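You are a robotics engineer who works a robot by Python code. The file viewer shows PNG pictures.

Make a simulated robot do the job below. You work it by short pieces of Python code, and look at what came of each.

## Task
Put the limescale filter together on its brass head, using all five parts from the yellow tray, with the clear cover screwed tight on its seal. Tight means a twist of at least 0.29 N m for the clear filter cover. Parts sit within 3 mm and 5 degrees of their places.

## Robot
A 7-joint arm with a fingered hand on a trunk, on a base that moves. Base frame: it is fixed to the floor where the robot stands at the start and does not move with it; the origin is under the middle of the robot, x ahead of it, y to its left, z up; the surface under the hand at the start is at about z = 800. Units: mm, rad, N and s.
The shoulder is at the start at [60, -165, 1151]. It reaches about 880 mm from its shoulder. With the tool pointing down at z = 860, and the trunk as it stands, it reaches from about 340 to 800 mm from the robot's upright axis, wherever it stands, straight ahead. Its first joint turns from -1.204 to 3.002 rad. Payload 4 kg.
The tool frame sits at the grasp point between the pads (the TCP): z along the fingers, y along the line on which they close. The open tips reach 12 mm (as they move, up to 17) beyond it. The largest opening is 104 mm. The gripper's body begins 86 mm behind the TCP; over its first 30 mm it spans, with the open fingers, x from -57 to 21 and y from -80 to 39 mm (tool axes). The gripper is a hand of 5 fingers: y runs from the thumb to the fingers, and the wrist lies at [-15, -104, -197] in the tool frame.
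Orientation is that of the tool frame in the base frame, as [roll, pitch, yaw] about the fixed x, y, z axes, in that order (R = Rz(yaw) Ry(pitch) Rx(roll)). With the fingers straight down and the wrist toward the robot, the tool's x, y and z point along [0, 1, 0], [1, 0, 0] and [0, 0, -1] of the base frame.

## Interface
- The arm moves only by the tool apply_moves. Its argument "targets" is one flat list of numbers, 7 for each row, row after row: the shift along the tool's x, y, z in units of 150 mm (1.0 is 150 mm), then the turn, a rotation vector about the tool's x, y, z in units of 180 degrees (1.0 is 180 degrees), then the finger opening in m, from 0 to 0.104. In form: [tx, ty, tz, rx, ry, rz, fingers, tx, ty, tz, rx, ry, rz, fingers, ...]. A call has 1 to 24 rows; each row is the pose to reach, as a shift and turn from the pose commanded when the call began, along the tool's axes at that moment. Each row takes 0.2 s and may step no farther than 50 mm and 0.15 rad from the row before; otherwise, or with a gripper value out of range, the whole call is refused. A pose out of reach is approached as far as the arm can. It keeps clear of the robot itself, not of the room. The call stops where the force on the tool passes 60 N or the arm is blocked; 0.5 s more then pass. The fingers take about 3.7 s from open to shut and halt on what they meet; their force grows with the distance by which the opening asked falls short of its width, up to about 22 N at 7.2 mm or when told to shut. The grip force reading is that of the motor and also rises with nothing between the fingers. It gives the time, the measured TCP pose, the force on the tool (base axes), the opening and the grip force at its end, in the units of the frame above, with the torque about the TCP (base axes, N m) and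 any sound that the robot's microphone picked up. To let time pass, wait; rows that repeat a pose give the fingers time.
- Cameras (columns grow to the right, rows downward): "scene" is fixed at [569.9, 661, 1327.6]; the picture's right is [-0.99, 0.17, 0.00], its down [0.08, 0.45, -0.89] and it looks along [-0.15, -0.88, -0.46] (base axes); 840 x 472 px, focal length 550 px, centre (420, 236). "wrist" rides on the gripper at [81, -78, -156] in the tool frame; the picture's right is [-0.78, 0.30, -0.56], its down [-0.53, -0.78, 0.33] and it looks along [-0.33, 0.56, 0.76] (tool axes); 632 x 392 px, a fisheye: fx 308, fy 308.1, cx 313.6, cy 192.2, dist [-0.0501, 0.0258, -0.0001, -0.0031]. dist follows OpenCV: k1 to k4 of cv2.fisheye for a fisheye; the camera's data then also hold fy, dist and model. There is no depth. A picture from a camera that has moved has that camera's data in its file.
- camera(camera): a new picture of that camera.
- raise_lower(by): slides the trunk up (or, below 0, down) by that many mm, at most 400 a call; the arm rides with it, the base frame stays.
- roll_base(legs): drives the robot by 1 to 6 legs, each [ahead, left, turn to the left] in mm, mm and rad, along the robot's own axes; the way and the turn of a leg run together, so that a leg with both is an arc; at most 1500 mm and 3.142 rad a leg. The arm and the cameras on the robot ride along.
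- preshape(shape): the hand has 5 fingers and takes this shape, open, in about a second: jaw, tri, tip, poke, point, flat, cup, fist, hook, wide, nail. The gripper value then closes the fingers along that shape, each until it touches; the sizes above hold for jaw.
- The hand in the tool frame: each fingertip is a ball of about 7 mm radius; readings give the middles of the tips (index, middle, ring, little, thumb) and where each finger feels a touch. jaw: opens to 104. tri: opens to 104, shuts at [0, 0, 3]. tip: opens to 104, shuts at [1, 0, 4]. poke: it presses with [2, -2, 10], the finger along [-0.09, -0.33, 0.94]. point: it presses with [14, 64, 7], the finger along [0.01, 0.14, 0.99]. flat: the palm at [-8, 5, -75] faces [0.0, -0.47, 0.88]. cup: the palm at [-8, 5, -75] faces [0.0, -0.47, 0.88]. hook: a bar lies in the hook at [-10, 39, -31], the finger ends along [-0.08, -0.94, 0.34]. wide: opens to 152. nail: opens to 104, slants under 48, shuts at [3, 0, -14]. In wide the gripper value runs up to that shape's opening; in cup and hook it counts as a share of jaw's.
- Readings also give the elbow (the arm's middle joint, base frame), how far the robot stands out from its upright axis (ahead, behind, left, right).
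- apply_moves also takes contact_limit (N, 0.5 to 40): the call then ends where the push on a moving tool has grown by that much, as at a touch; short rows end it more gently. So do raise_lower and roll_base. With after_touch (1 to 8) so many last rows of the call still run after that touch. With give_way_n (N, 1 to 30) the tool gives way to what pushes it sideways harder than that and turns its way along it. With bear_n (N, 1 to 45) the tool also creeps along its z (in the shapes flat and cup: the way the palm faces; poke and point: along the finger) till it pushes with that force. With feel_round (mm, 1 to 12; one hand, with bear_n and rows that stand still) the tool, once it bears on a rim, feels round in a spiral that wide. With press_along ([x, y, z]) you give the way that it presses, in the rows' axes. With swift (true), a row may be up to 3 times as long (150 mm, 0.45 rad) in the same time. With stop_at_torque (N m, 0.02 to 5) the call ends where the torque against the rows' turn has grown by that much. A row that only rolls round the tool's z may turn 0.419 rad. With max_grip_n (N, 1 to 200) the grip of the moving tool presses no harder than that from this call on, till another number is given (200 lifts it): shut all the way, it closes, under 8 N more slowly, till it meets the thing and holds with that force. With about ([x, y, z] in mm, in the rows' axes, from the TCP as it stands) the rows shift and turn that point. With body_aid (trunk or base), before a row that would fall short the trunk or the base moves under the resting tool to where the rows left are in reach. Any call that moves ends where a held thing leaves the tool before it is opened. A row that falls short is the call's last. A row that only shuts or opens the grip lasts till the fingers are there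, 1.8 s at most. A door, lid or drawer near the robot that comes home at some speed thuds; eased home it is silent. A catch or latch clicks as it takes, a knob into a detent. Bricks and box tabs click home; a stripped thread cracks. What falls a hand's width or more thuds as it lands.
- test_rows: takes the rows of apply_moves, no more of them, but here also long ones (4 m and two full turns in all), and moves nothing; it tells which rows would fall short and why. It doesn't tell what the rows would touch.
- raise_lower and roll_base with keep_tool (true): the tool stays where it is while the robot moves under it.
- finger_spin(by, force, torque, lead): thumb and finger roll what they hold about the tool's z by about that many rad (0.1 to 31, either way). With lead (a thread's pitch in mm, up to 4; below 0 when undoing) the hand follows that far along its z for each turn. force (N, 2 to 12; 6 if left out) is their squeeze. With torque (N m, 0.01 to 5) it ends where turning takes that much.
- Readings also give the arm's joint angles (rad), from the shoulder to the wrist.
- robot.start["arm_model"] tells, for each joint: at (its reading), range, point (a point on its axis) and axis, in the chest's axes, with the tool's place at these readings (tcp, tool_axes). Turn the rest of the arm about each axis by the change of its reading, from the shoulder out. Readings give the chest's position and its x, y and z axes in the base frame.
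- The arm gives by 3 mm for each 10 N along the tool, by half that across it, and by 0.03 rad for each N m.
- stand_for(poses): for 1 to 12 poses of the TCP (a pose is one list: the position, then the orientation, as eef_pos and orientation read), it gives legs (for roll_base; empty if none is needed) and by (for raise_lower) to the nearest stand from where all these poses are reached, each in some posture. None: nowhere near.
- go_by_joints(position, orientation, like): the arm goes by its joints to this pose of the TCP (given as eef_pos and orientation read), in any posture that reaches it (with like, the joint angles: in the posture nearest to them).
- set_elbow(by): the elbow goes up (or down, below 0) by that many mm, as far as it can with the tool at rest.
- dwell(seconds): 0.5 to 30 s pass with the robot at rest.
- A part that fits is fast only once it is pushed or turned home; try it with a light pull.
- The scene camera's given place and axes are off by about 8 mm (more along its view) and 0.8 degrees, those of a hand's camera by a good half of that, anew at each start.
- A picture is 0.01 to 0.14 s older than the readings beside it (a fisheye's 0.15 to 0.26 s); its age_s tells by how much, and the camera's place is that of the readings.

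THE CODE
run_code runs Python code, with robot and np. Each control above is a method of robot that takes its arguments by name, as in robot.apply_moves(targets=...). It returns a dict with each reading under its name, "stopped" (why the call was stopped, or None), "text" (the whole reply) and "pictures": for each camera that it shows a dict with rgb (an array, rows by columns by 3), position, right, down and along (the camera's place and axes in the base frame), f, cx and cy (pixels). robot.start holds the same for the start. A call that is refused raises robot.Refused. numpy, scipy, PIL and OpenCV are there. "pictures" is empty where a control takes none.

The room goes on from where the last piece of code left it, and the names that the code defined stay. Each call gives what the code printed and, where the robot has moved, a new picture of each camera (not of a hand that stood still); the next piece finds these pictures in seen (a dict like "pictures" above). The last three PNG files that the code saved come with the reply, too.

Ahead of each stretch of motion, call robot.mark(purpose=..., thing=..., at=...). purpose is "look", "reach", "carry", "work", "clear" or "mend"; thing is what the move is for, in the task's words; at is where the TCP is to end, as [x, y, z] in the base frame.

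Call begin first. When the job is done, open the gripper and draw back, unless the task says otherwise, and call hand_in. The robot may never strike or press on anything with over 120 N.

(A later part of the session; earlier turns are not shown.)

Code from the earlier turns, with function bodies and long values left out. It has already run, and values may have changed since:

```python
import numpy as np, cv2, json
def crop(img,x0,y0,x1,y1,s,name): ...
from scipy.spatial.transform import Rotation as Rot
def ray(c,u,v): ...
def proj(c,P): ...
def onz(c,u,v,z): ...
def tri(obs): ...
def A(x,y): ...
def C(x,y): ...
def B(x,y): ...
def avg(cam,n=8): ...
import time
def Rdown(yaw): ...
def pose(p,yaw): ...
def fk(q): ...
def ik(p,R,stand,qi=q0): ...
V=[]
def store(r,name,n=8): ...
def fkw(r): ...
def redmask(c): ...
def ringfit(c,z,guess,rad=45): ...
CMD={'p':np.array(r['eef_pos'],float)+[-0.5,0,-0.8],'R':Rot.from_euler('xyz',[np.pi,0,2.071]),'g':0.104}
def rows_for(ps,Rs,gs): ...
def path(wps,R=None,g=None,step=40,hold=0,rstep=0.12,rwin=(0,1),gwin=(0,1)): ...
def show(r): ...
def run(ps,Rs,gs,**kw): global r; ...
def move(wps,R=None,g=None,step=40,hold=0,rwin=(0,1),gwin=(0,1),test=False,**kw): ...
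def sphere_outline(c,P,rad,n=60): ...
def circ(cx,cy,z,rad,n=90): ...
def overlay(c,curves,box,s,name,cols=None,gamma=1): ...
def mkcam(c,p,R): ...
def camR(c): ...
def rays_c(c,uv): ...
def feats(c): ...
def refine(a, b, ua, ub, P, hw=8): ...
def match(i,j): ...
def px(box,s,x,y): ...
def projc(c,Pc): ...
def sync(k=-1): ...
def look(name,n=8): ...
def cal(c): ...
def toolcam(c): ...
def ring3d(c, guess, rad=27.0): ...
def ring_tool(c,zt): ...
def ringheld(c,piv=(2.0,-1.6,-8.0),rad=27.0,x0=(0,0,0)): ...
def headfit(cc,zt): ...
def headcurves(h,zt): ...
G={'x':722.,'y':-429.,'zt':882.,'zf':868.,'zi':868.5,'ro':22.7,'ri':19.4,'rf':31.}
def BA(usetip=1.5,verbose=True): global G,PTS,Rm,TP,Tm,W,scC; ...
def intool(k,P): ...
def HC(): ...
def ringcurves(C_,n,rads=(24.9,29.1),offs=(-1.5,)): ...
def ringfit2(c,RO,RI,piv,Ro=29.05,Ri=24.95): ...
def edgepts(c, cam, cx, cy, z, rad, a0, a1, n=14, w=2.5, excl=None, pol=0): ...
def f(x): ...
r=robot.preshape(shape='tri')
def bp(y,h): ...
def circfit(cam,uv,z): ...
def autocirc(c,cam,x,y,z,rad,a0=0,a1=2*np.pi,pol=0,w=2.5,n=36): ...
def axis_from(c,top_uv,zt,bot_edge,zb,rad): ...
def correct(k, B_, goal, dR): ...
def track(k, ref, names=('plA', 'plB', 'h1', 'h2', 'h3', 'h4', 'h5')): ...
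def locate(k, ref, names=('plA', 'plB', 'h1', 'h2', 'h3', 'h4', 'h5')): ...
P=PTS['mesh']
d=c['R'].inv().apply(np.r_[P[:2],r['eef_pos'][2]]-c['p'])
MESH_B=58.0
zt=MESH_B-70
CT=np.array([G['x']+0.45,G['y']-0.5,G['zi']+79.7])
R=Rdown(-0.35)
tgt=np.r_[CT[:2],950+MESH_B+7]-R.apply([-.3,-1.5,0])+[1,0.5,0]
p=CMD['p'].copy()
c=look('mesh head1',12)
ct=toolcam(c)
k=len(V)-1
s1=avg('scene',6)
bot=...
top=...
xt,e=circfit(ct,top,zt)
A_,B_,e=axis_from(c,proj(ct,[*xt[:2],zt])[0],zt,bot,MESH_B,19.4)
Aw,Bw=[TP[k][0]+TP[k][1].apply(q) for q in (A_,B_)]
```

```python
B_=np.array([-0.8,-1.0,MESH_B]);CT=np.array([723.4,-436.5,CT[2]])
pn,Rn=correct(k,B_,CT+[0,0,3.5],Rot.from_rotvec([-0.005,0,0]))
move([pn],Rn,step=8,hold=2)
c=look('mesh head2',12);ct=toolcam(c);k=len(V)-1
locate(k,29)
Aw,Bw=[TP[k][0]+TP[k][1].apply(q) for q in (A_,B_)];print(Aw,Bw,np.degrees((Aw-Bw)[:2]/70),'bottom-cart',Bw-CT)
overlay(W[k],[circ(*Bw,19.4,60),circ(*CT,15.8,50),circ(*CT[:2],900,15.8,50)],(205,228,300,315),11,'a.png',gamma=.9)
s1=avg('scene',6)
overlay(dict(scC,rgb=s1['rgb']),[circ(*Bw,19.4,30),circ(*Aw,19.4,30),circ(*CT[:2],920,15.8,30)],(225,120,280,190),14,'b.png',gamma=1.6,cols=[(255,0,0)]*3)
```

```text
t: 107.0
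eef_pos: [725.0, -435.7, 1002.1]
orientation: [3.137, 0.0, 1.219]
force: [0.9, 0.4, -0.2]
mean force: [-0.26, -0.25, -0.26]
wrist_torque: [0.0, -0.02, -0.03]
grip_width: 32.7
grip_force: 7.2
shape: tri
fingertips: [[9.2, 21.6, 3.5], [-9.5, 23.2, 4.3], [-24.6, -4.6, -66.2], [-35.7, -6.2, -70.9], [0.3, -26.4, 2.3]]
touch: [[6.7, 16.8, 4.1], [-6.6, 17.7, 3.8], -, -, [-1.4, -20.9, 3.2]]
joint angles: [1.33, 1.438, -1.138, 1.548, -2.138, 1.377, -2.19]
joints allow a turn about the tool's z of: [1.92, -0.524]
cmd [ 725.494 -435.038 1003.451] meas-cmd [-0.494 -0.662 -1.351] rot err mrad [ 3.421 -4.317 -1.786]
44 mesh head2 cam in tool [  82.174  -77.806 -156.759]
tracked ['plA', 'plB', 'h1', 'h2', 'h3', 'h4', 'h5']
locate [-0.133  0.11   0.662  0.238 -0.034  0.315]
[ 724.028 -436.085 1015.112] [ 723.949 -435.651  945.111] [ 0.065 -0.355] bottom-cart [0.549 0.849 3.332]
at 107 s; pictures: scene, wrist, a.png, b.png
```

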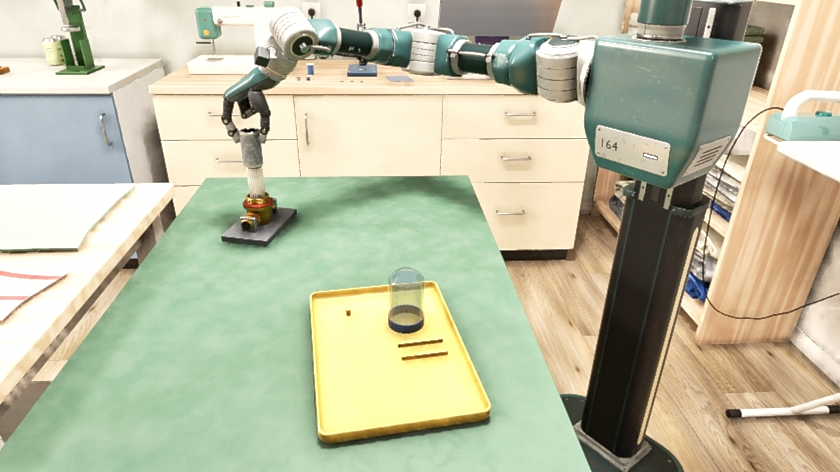

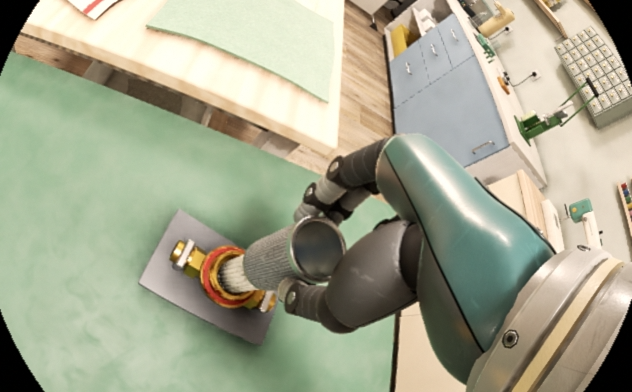

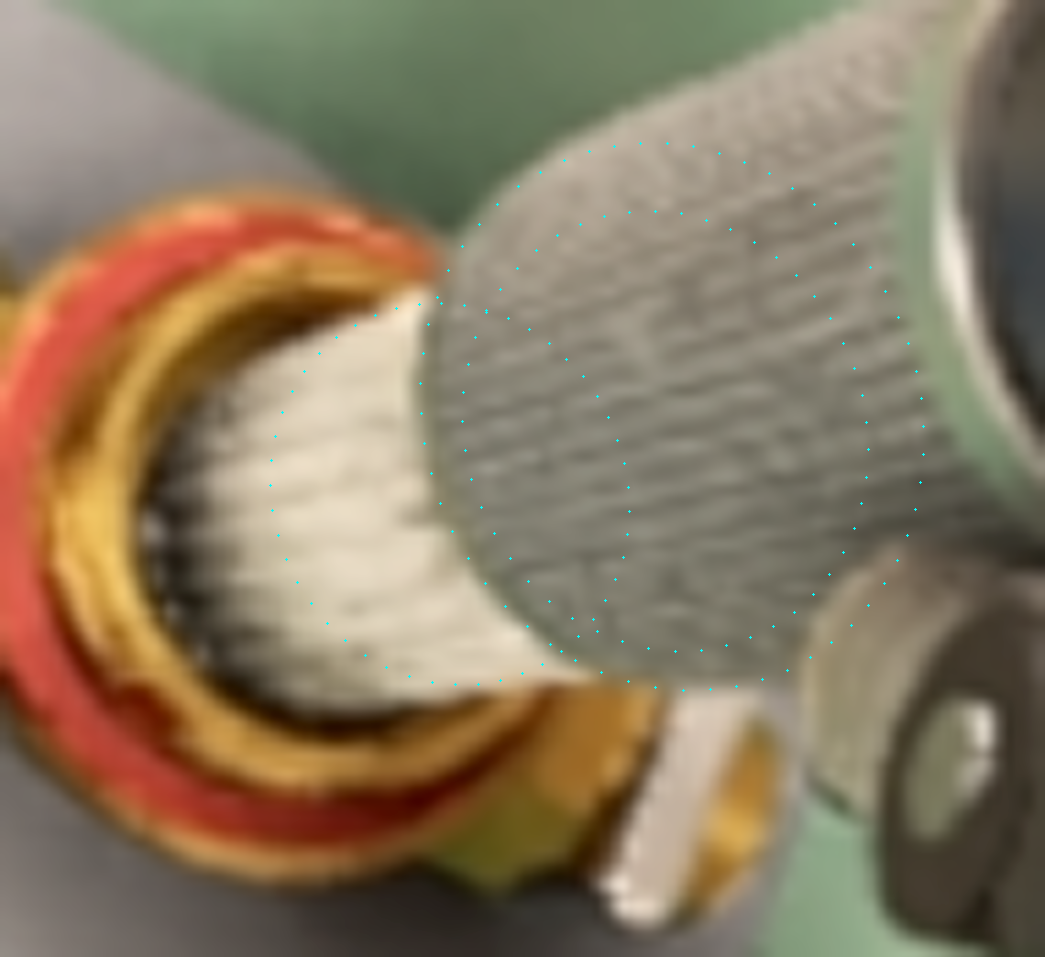

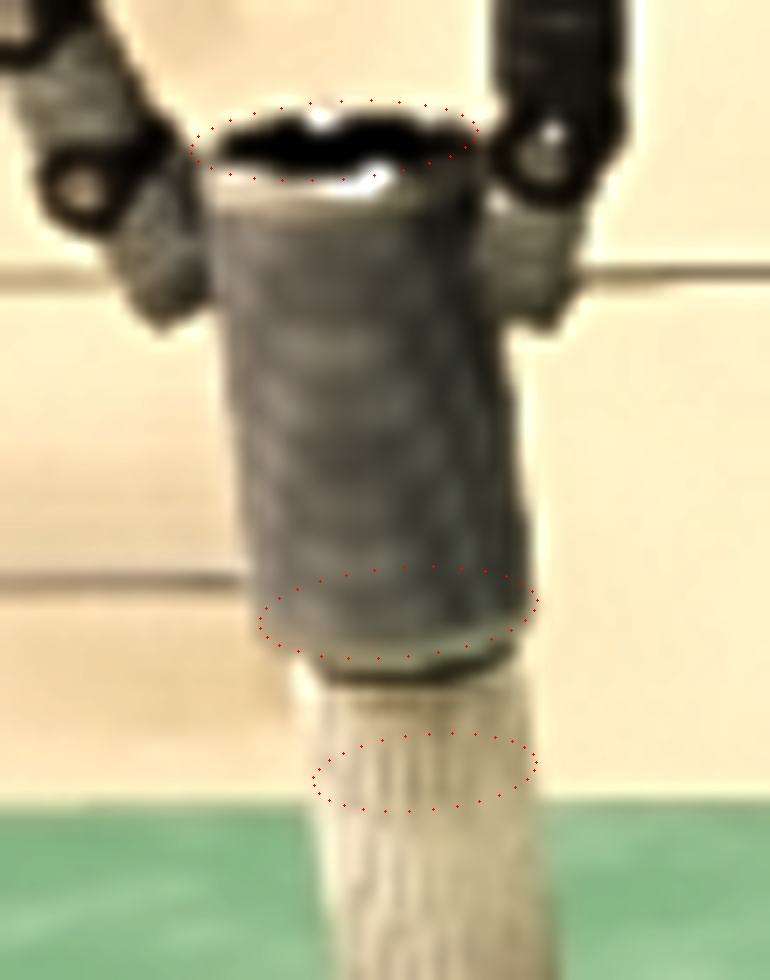

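```python
p=CMD['p']+[-1.3,-0.8,0]
zs=[0.7,2,4,6,9,14,25,40,55,64,68,72,77,81,84,87]
run([p+np.array([0.3,0.5,0])*np.clip((z-14)/40,0,1)-[0,0,z] for z in zs],[CMD['R']]*len(zs),[0.0]*len(zs),contact_limit=2.5)
c=look('mesh in',12);cc=cal(c)
print('bottom z',r['eef_pos'][2]-MESH_B)
overlay(cc,HC()[:3],(215,205,355,325),8,'a.png',gamma=.8)
s1=avg('scene',6)
overlay(dict(scC,rgb=s1['rgb']),[],(210,105,295,225),9,'b.png')
```

```text
t: 112.0
eef_pos: [723.0, -434.7, 920.1]
orientation: [3.137, 0.0, 1.219]
force: [0.7, -0.5, 1.2]
wrist_torque: [-0.02, -0.04, 0.0]
grip_width: 32.8
grip_force: 7.6
shape: tri
fingertips: [[9.2, 21.6, 3.5], [-9.5, 23.2, 4.3], [-24.6, -4.6, -66.2], [-35.7, -6.2, -70.9], [-0.7, -25.4, 3.3]]
touch: [[7.6, 16.7, 4.9], [-6.3, 17.8, 3.8], -, -, [-0.9, -19.9, 2.8]]
joint angles: [1.173, 1.452, -1.215, 1.56, -2.183, 1.18, -2.063]
joints allow a turn about the tool's z of: [1.92, -0.524]
stopped in row 16: the force on the tool changed by as much as was asked; the commanded pose now lies on the row's line, as far along as the tool got
cmd [ 723.  -434.7  920.1] meas-cmd [0. 0. 0.] rot err mrad [ 3.421 -4.317 -1.786]
45 mesh in cam in tool [  81.567  -78.014 -155.76 ]
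bottom z 862.1
at 112 s; pictures: scene, wrist, a.png, b.png
```

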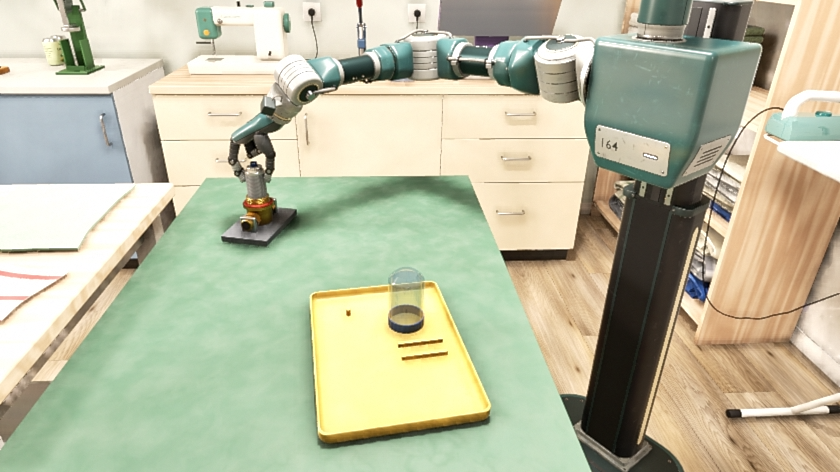

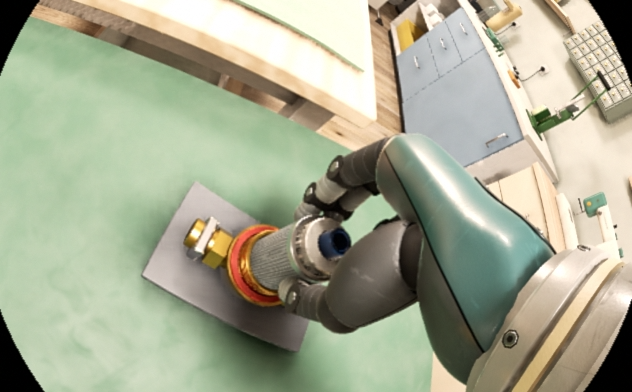

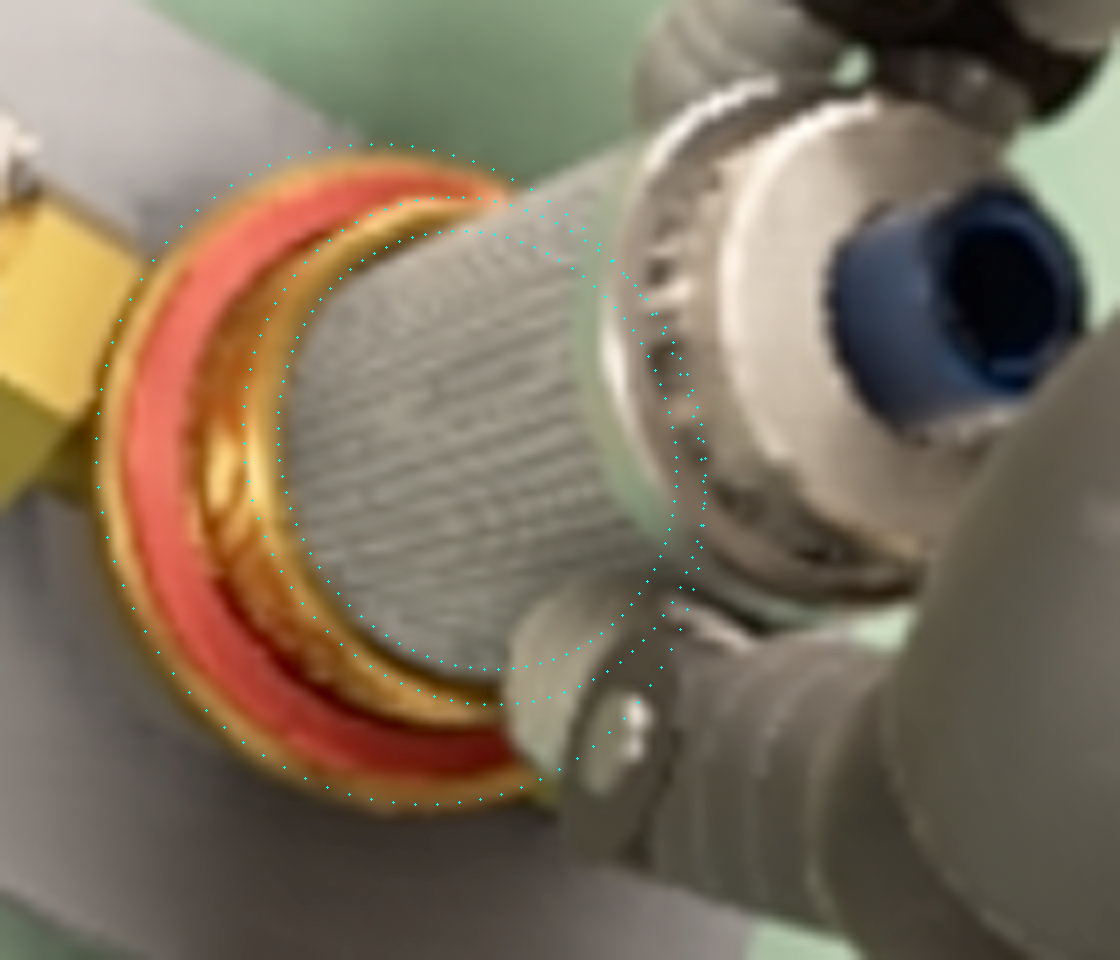

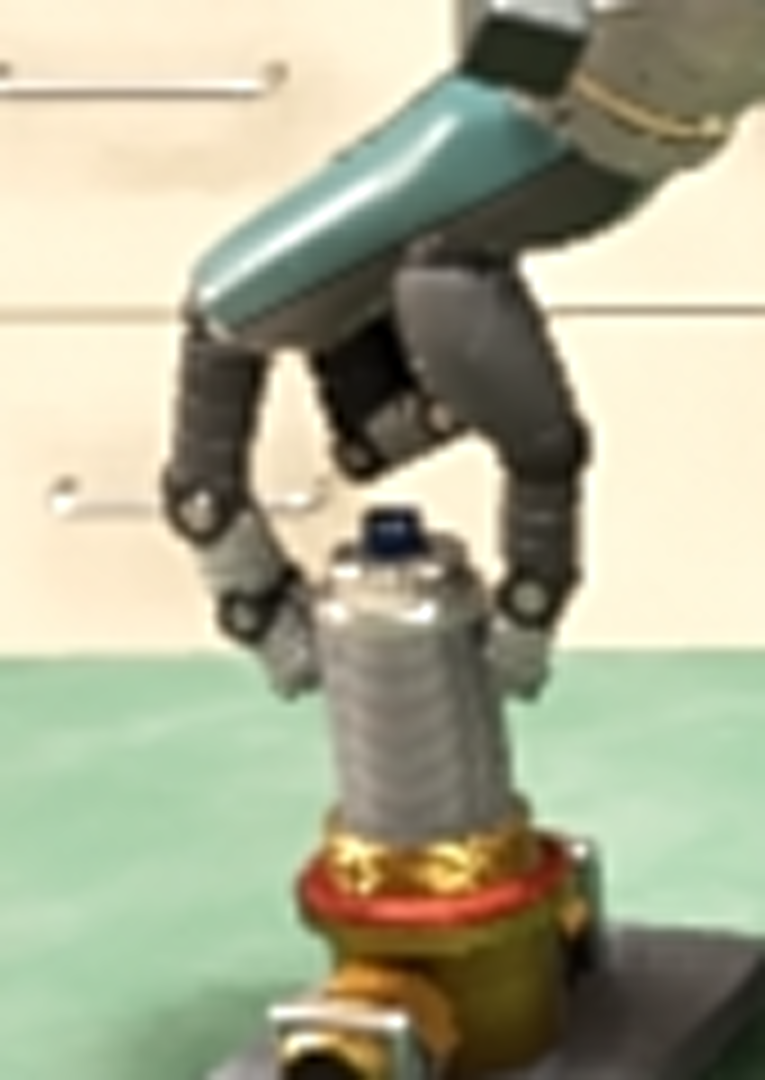

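```python
scN=dict(scC,rgb=s1['rgb'])
overlay(scN,[],(372,260,442,340),13,'a.png')
overlay(W[26],[],(125,300,255,392),8,'b.png')
overlay(W[2],[],(365,322,470,392),9,'c.png')
```

```text
at 112 s; pictures: a.png, b.png, c.png
```

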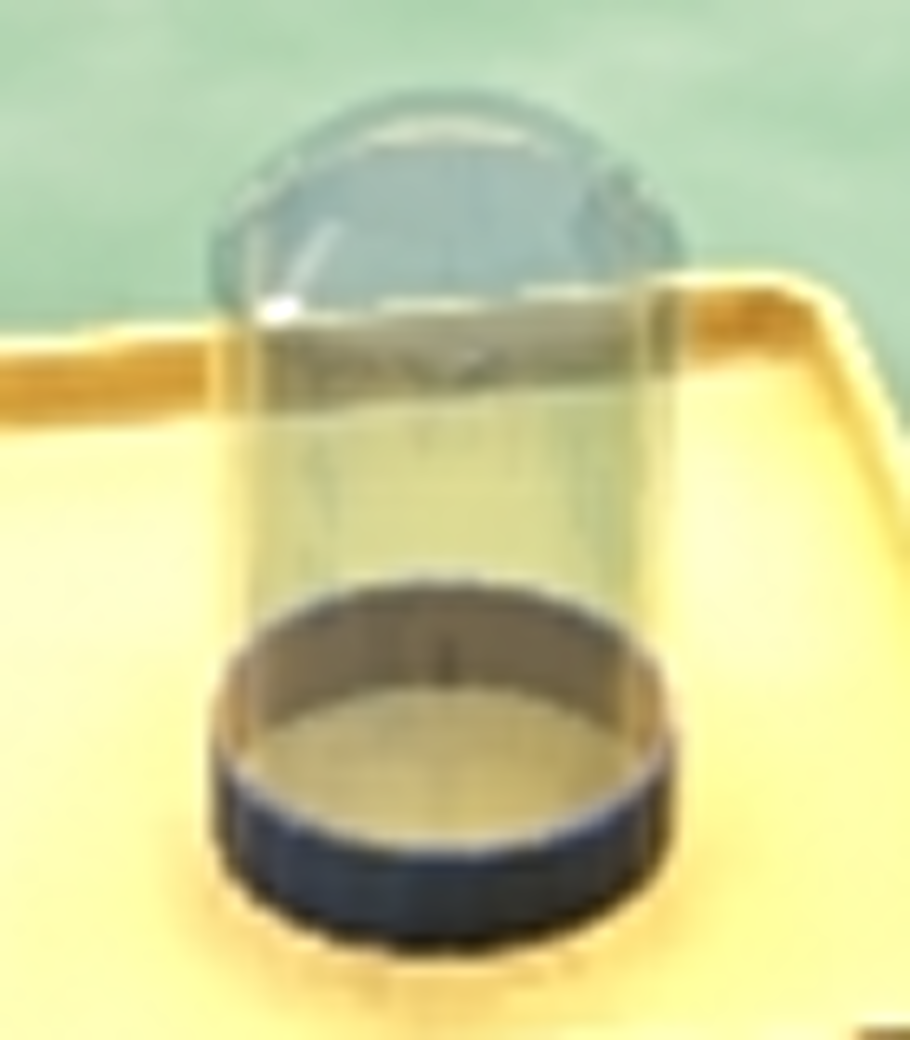

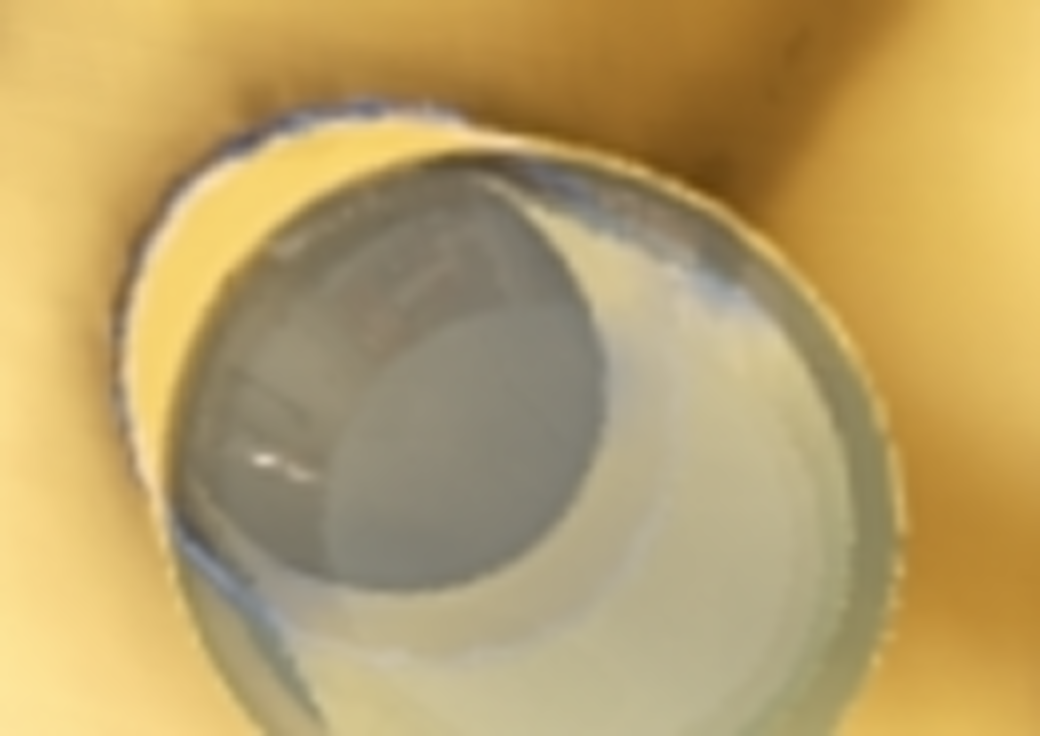

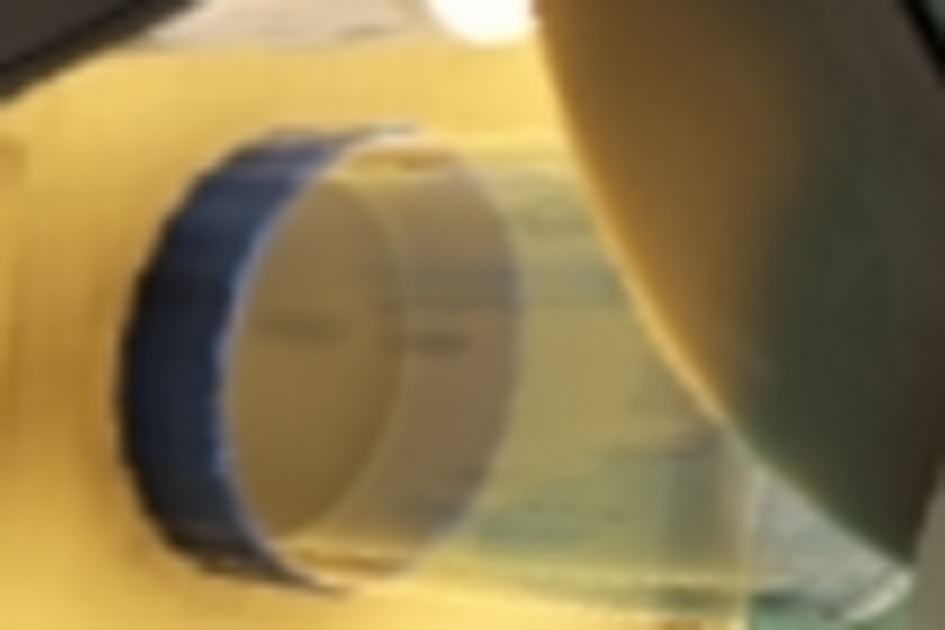

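```python
a=circfit(W[26],[px((125,300),8,*p) for p in [(370,97),(290,108),(220,145),(160,205),(122,275),(110,350),(120,440)]],803.5);print(a)
a2=circfit(W[2],[px((365,322),9,*p) for p in [(270,132),(205,172),(150,255),(120,350),(118,440),(145,520),(195,562)]],803.5);print(a2)
a3=circfit(scN,[px((372,260),13,*p) for p in [(212,820),(240,885),(320,935),(440,955),(560,935),(640,885),(674,820)]],803.5);print(a3)
cx,cy,rr=a3[0]
prof=[(0,rr),(14,rr),(80,28),(92,17)]
overlay(scN,[circ(cx,cy,803.5+h,q,40) for h,q in prof],(372,260,442,340),13,'a.png',cols=[(255,0,0)]*4)
cx,cy=(a[0][:2]+a2[0][:2])/2
overlay(W[26],[circ(cx,cy,803.5+h,q,60) for h,q in prof],(125,300,255,392),8,'b.png',cols=[(255,0,0)]*4)
overlay(W[1],[circ(cx,cy,803.5+h,q,50) for h,q in prof],(185,280,270,355),12,'c.png',cols=[(255,0,0)]*4)
print(r['chest position'],r['robot x, y, heading'],r['elbow'])
st=(*r['chest position'][:2],0.501,r['chest position'][2]);q=np.array(r['joint angles'])
for y in (0.3,0.2,0.1,0,-.5,-1,-1.5,-1.7,-1.9):
    q,e,el=ik([719,-435,930],Rdown(y),st,q);print(y,q.round(2),round(e,1),el.round())
```

```text
(array([466.032, -49.604,  31.931]), 0.09)
(array([466.654, -47.451,  29.451]), 0.32)
(array([468.281, -46.656,  28.477]), 0.1)
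[2.3, -195.1, 1148.6] [-3.2, -194.2, 0.503] [342.2, -575.0, 1132.8]
0.3 [ 1.01  1.52 -1.05  1.44 -1.68  0.89 -2.99] 0.0 [ 323. -591. 1140.]
0.2 [ 1.05  1.52 -1.09  1.48 -1.78  0.91 -2.82] 0.0 [ 323. -591. 1141.]
0.1 [ 1.08  1.52 -1.12  1.5  -1.87  0.94 -2.66] 0.0 [ 324. -590. 1141.]
0 [ 1.11  1.51 -1.15  1.53 -1.95  0.98 -2.51] 0.0 [ 326. -589. 1140.]
-0.5 [ 1.36  1.43 -1.39  1.56 -2.2   1.28 -1.91] 0.0 [ 350. -570. 1139.]
-1 [ 1.61  1.28 -1.7   1.44 -2.19  1.56 -1.45] 0.0 [ 386. -535. 1153.]
-1.5 [ 1.74  1.1  -1.92  1.2  -1.99  1.74 -1.07] 0.0 [ 420. -488. 1173.]
-1.7 [ 1.76  1.03 -1.98  1.07 -1.88  1.79 -0.95] 0.0 [ 432. -466. 1178.]
-1.9 [ 1.74  0.95 -2.02  0.92 -1.77  1.84 -0.84] 0.0 [ 442. -443. 1178.]
at 112 s; pictures: a.png, b.png, c.png
```

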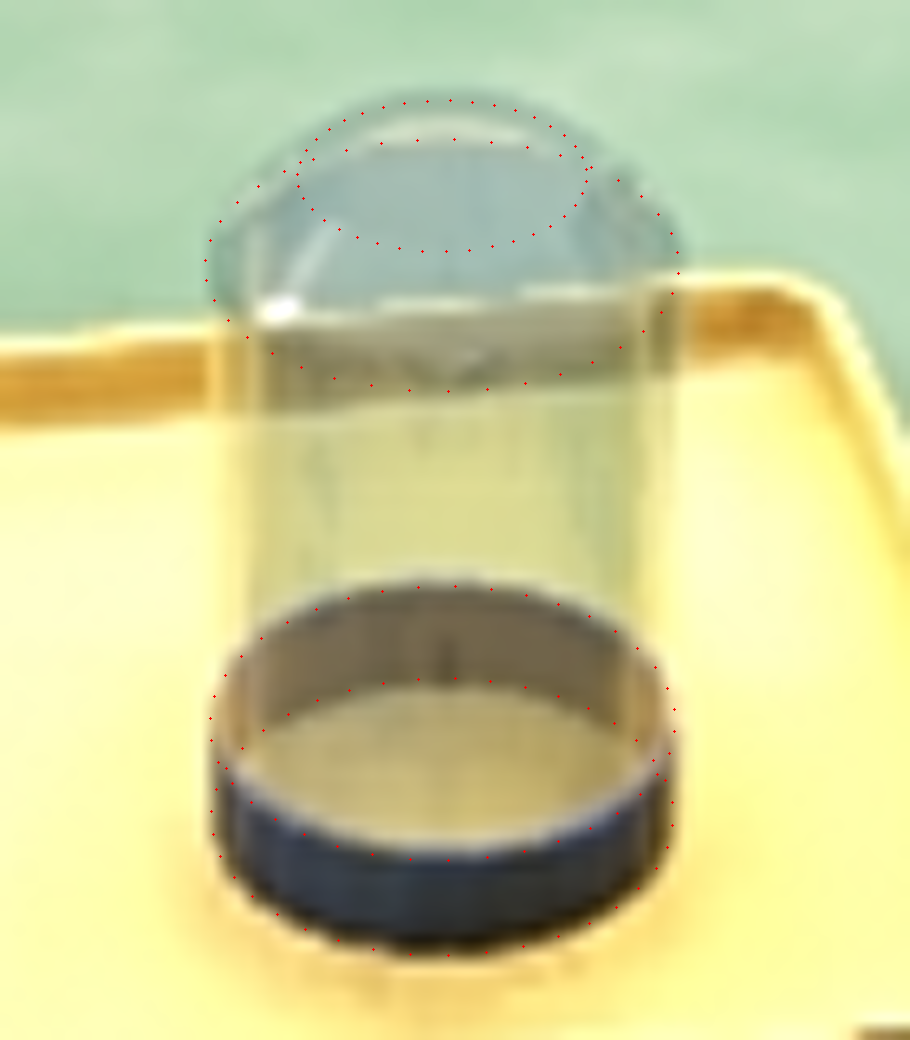

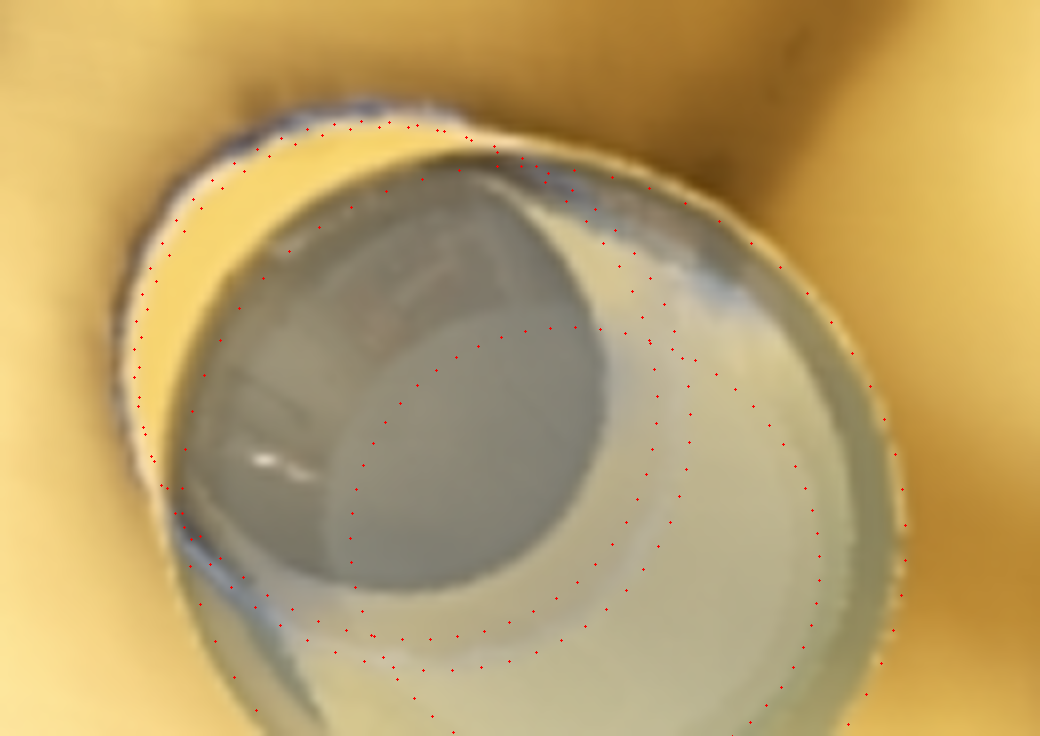

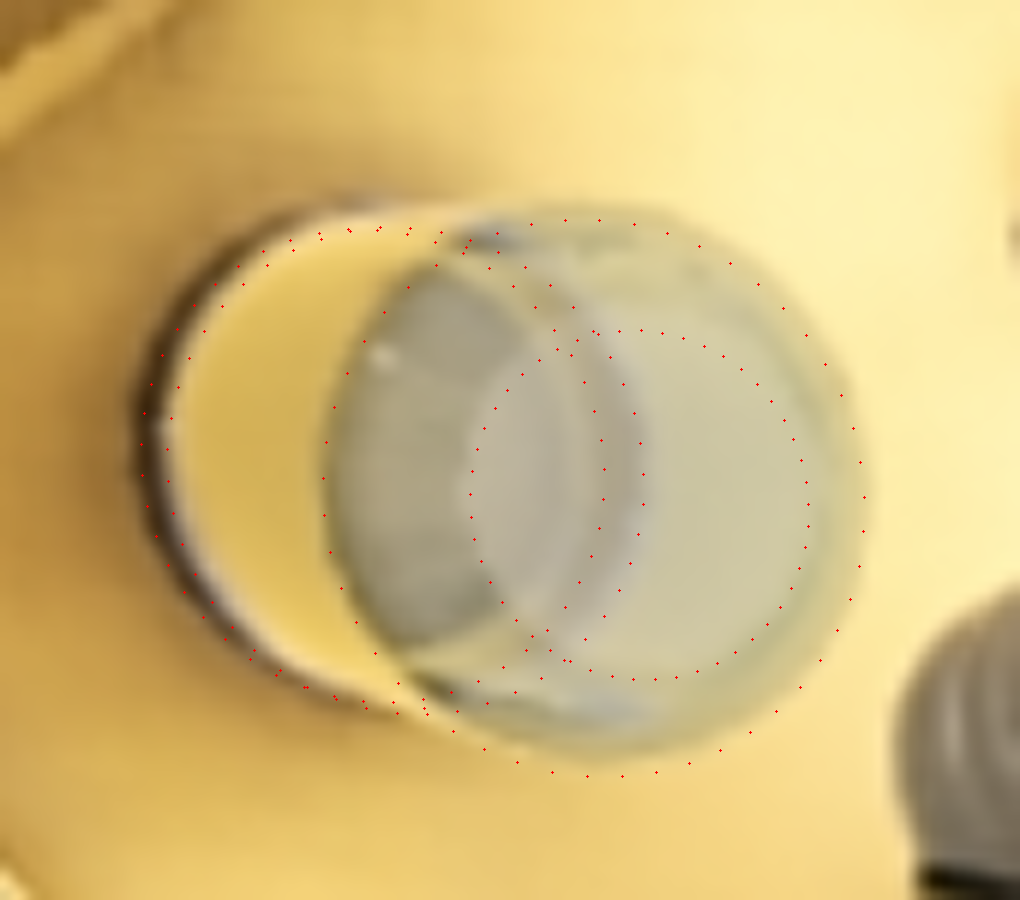

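```python
robot.mark(purpose='clear',thing='mesh sleeve',at=[723,-435,975])
p=CMD['p'].copy()
run([p],[CMD['R']],[0.054])
CV=np.array([467.7,-46.8]);R=Rdown(0.55)
robot.mark(purpose='reach',thing='clear filter cover',at=[467.7,-46.8,870])
move([p+[0,0,48],p+[-30,45,66],[490,-85,950],[*CV,920]],R,0.076,step=42,hold=1,rwin=(.08,1),gwin=(0,.6))
c=look('cover hover',12);ct=toolcam(c);zb=r['eef_pos'][2]-803.5
d=c['R'].inv().apply(np.r_[CV,r['eef_pos'][2]]-c['p']);print('by readings',d)
prof=[(0,29),(14,29),(80,28),(93,17)]
overlay(ct,[circ(d[0],d[1],zb-h,q,50) for h,q in prof],(210,195,345,325),8,'a.png',cols=[(255,0,0)]*4)
```

```text
t: 113.7
eef_pos: [723.8, -434.0, 920.3]
orientation: [3.137, 0.0, 1.219]
force: [-0.4, -0.1, 0.2]
mean force: [0.49, 0.01, 0.59]
wrist_torque: [0.01, -0.03, 0.01]
grip_width: 54.1
grip_force: 0.1
shape: tri
fingertips: [[9.0, 34.3, 4.2], [-9.0, 34.1, 3.4], [-25.0, -7.1, -56.8], [-36.7, -8.6, -63.0], [0.2, -35.3, 2.6]]
joint angles: [1.173, 1.45, -1.213, 1.559, -2.183, 1.182, -2.063]
joints allow a turn about the tool's z of: [1.92, -0.524]
cmd [ 723.  -434.7  920.1] meas-cmd [0.8 0.7 0.2] rot err mrad [ 3.421 -4.317 -1.786]
t: 117.6
eef_pos: [468.8, -44.9, 920.1]
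orientation: [3.141, 0.003, 2.117]
force: [-1.3, -0.6, -0.5]
wrist_torque: [0.0, 0.03, -0.02]
grip_width: 75.6
grip_force: 0.0
shape: tri
fingertips: [[10.0, 45.2, 4.4], [-8.7, 44.5, 4.3], [-25.0, -7.2, -55.6], [-36.2, -7.5, -62.5], [0.1, -46.2, 3.0]]
joint angles: [1.21, 0.887, -1.274, 2.25, -2.358, 1.517, -1.904]
joints allow a turn about the tool's z of: [5.236, -0.873]
cmd [467.7 -46.8 920. ] meas-cmd [1.1 1.9 0.1] rot err mrad [-2.252 -2.069 -3.795]
46 cover hover cam in tool [  81.768  -78.77  -153.493]
by readings [-1.052 -1.927  0.002]
at 118 s; pictures: scene, wrist, a.png
```

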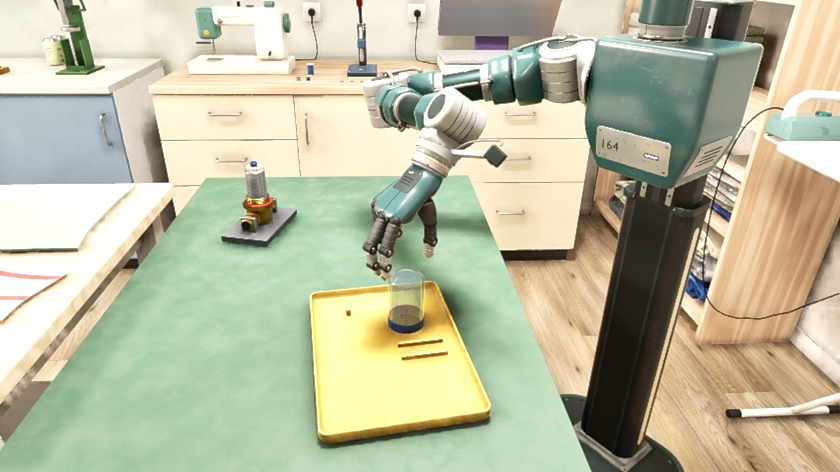

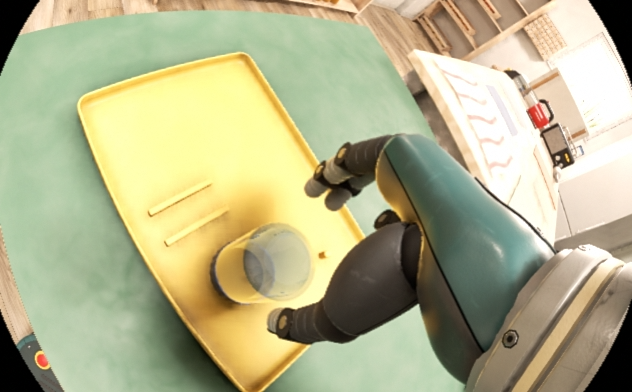

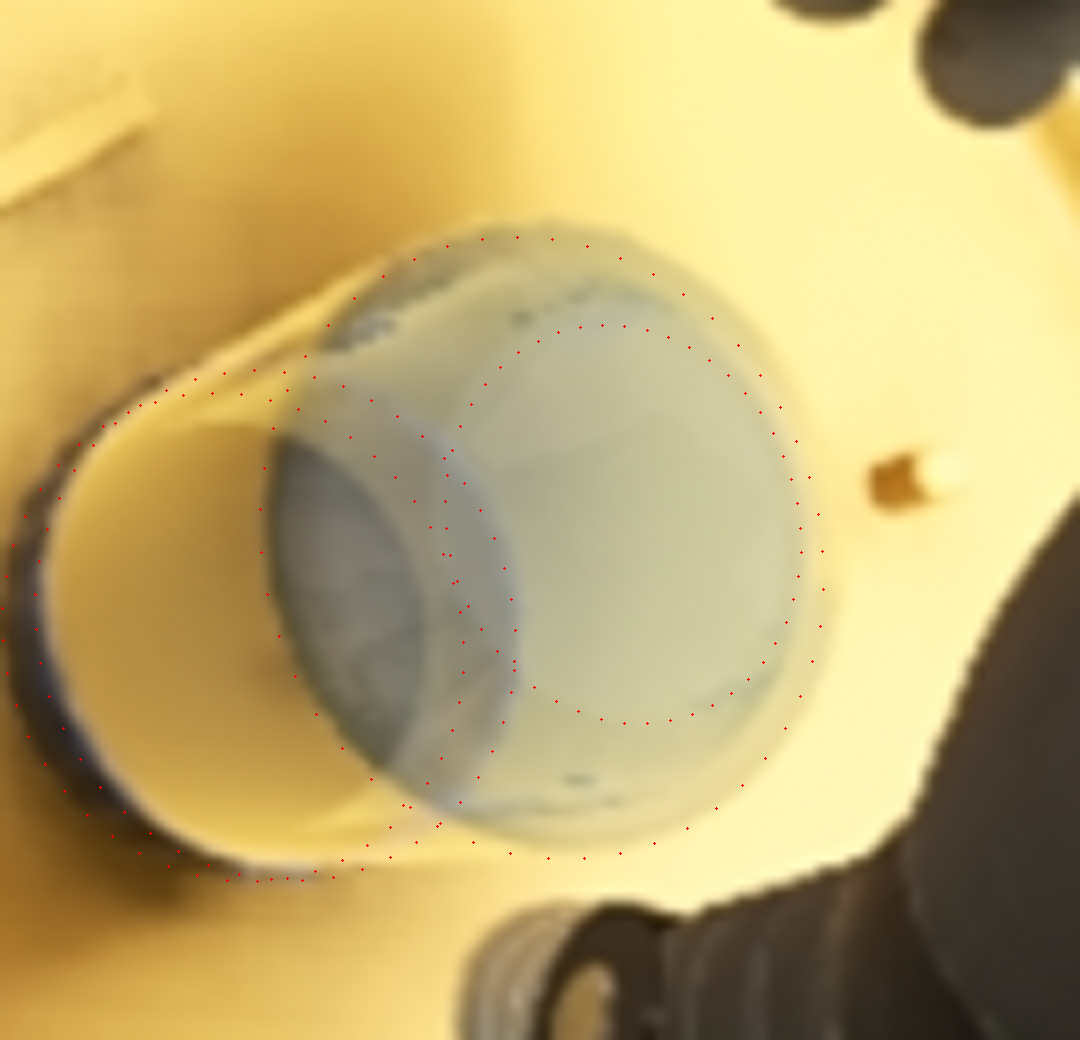

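```python
p=CMD['p']+CMD['R'].apply([-0.9,-0.3,0])
move([p+[0,0,-14],p+[0,0,-49]],g=0.070,step=20,hold=1)
c=look('cover low',8);ct=toolcam(c);COV_B=r['eef_pos'][2]-803.5
d=c['R'].inv().apply(np.r_[CV+[.9,.6],r['eef_pos'][2]]-c['p']);print('by readings',d,COV_B)
overlay(ct,[circ(0,-.3,COV_B-h,q,50) for h,q in prof],(215,180,365,325),7,'b.png',cols=[(255,0,0)]*4)
if np.hypot(d[0],d[1]+.3)<2.5:
    run([CMD['p']]*2,[CMD['R']]*2,[0.0]*2,max_grip_n=12)
    time.sleep(1)
    c=look('cover grip',8);ct=toolcam(c)
overlay(ct,[circ(0,-.3,COV_B-h,q,50) for h,q in prof],(215,180,365,325),7,'a.png',cols=[(255,0,0)]*4)
```

```text
t: 118.7
eef_pos: [467.8, -48.6, 871.3]
orientation: [-3.14, 0.002, 2.116]
force: [0.0, 0.0, -0.1]
wrist_torque: [0.01, -0.04, 0.0]
grip_width: 70.7
grip_force: 0.2
shape: tri
fingertips: [[8.6, 42.6, 3.8], [-8.5, 42.3, 4.0], [-25.0, -7.2, -55.6], [-36.2, -7.5, -62.5], [0.3, -42.8, 3.8]]
joint angles: [1.114, 0.895, -1.335, 2.225, -2.487, 1.433, -1.88]
joints allow a turn about the tool's z of: [5.236, -0.873]
cmd [467.915 -47.724 871.   ] meas-cmd [-0.115 -0.876  0.3  ] rot err mrad [-2.537  0.318 -4.798]
47 cover low cam in tool [  82.567  -76.526 -153.544]
by readings [ 1.637  1.929 -0.006] 67.79999999999995
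at 119 s; pictures: scene, wrist, b.png, a.png
```

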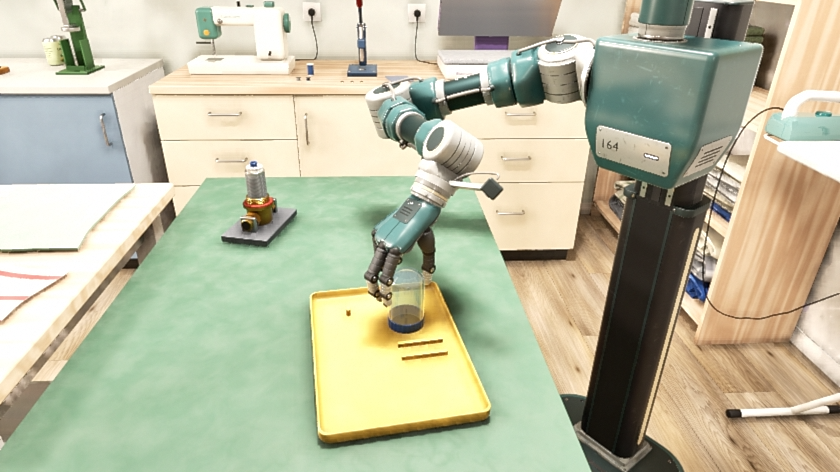

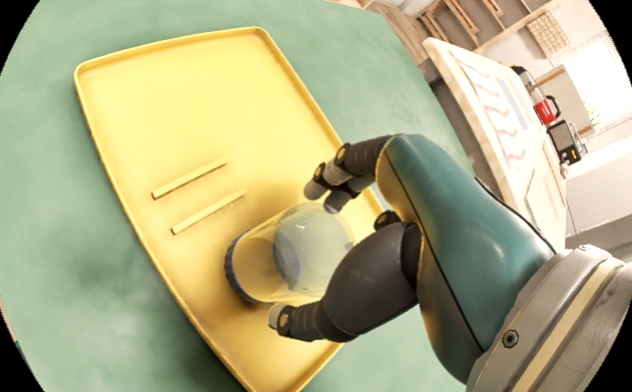

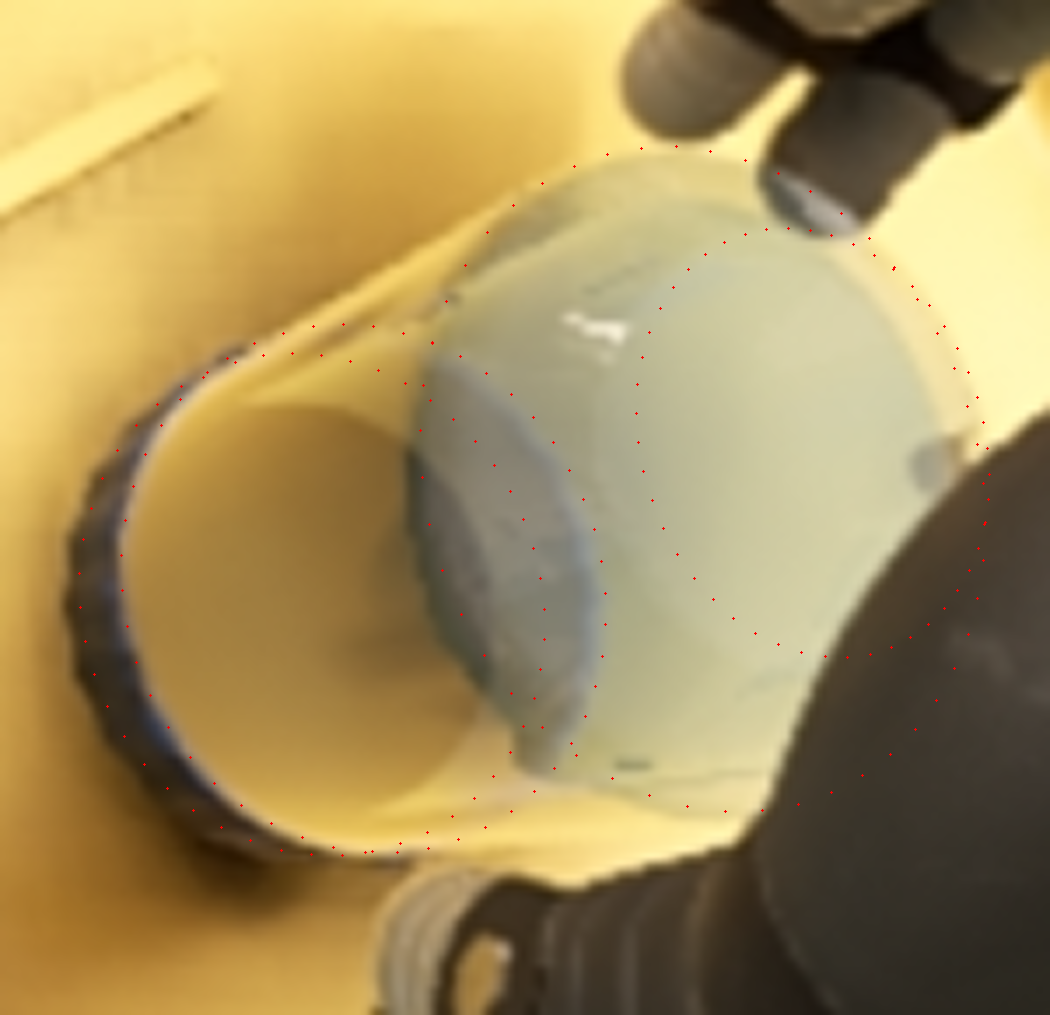

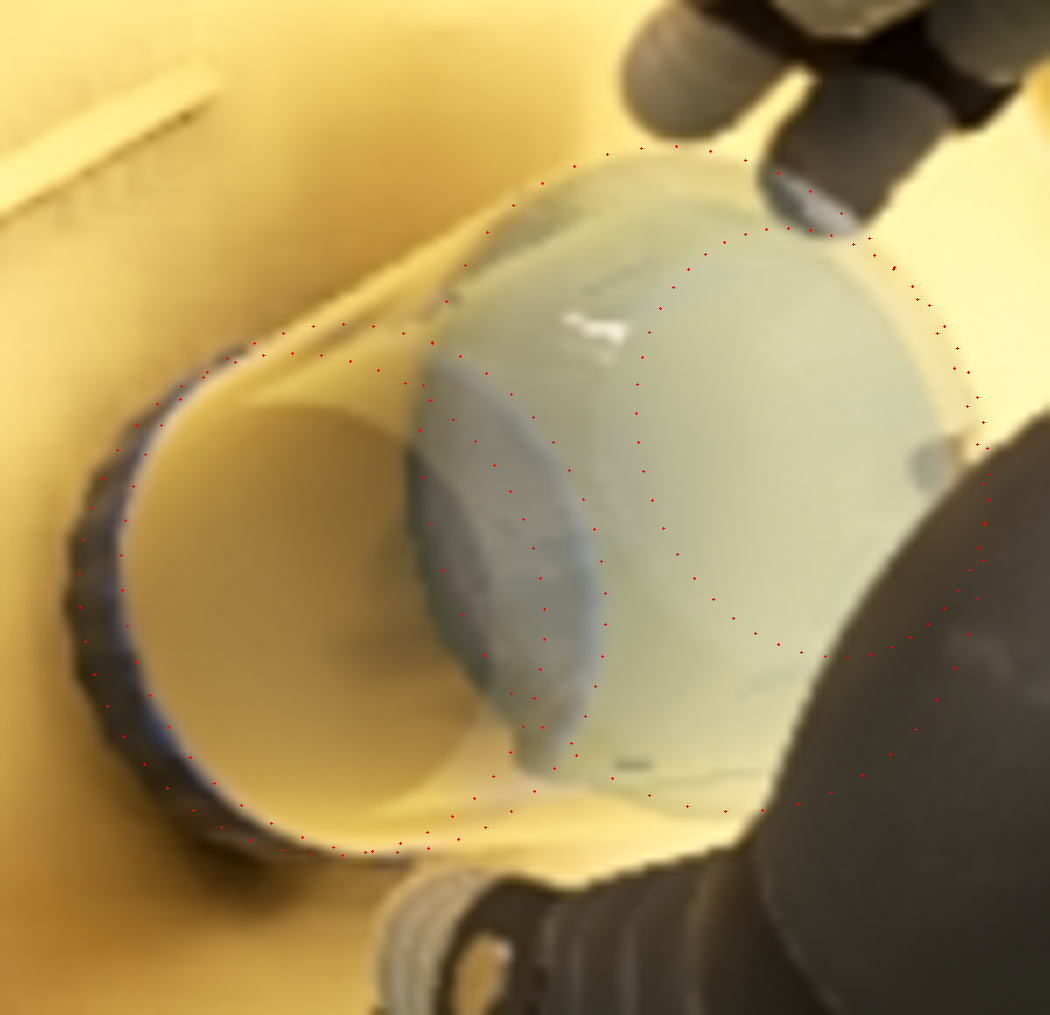

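```python
run([CMD['p']]*2,[CMD['R']]*2,[0.0]*2,max_grip_n=12)
time.sleep(1)
c=look('cover grip',8);ct=toolcam(c);COV_B=67.3
overlay(ct,[circ(0,-.3,COV_B-h,q,50) for h,q in prof],(215,180,365,325),7,'a.png',cols=[(255,0,0)]*4)
R=Rdown(0.05);H=np.array([G['x'],G['y'],G['zt']])
tgt=np.r_[H[:2],950+COV_B+10]-R.apply([0,-1.5,0])+[1,0.3,0];p=CMD['p'].copy()
wp=[p+[0,0,45],p+[40,-60,125],tgt+[-30,45,9],tgt]
move(wp,R,0.0,step=38,hold=2,rwin=(.1,.95),test=True)
```

```text
t: 120.6
eef_pos: [467.9, -48.5, 871.7]
orientation: [3.141, 0.002, 2.116]
force: [-0.4, 0.5, 0.1]
mean force: [0.03, 0.27, -0.03]
wrist_torque: [0.04, 0.03, -0.01]
grip_width: 48.7
grip_force: 12.3
shape: tri
fingertips: [[8.8, 30.7, 3.6], [-9.2, 31.2, 4.0], [-25.8, -7.2, -62.9], [-36.1, -6.7, -66.9], [-0.9, -33.8, 2.6]]
touch: [[8.0, 27.5, 4.0], [-7.9, 28.2, 3.7], -, -, [-1.8, -29.2, 2.3]]
joint angles: [1.115, 0.895, -1.335, 2.225, -2.487, 1.433, -1.881]
joints allow a turn about the tool's z of: [5.236, -0.873]
cmd [467.915 -47.724 871.   ] meas-cmd [-0.015 -0.776  0.7  ] rot err mrad [-1.399 -1.547 -4.796]
48 cover grip cam in tool [  82.481  -76.242 -153.71 ]
21 every row is in reach
fingertips at the last pose, as now bent (base frame): [[757.0, -425.0, 1024.0], [758.0, -443.0, 1024.0], [720.0, -461.0, 1090.0], [721.0, -472.0, 1095.0], [692.0, -437.0, 1024.0]]
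at 121 s; pictures: scene, wrist, a.png
```

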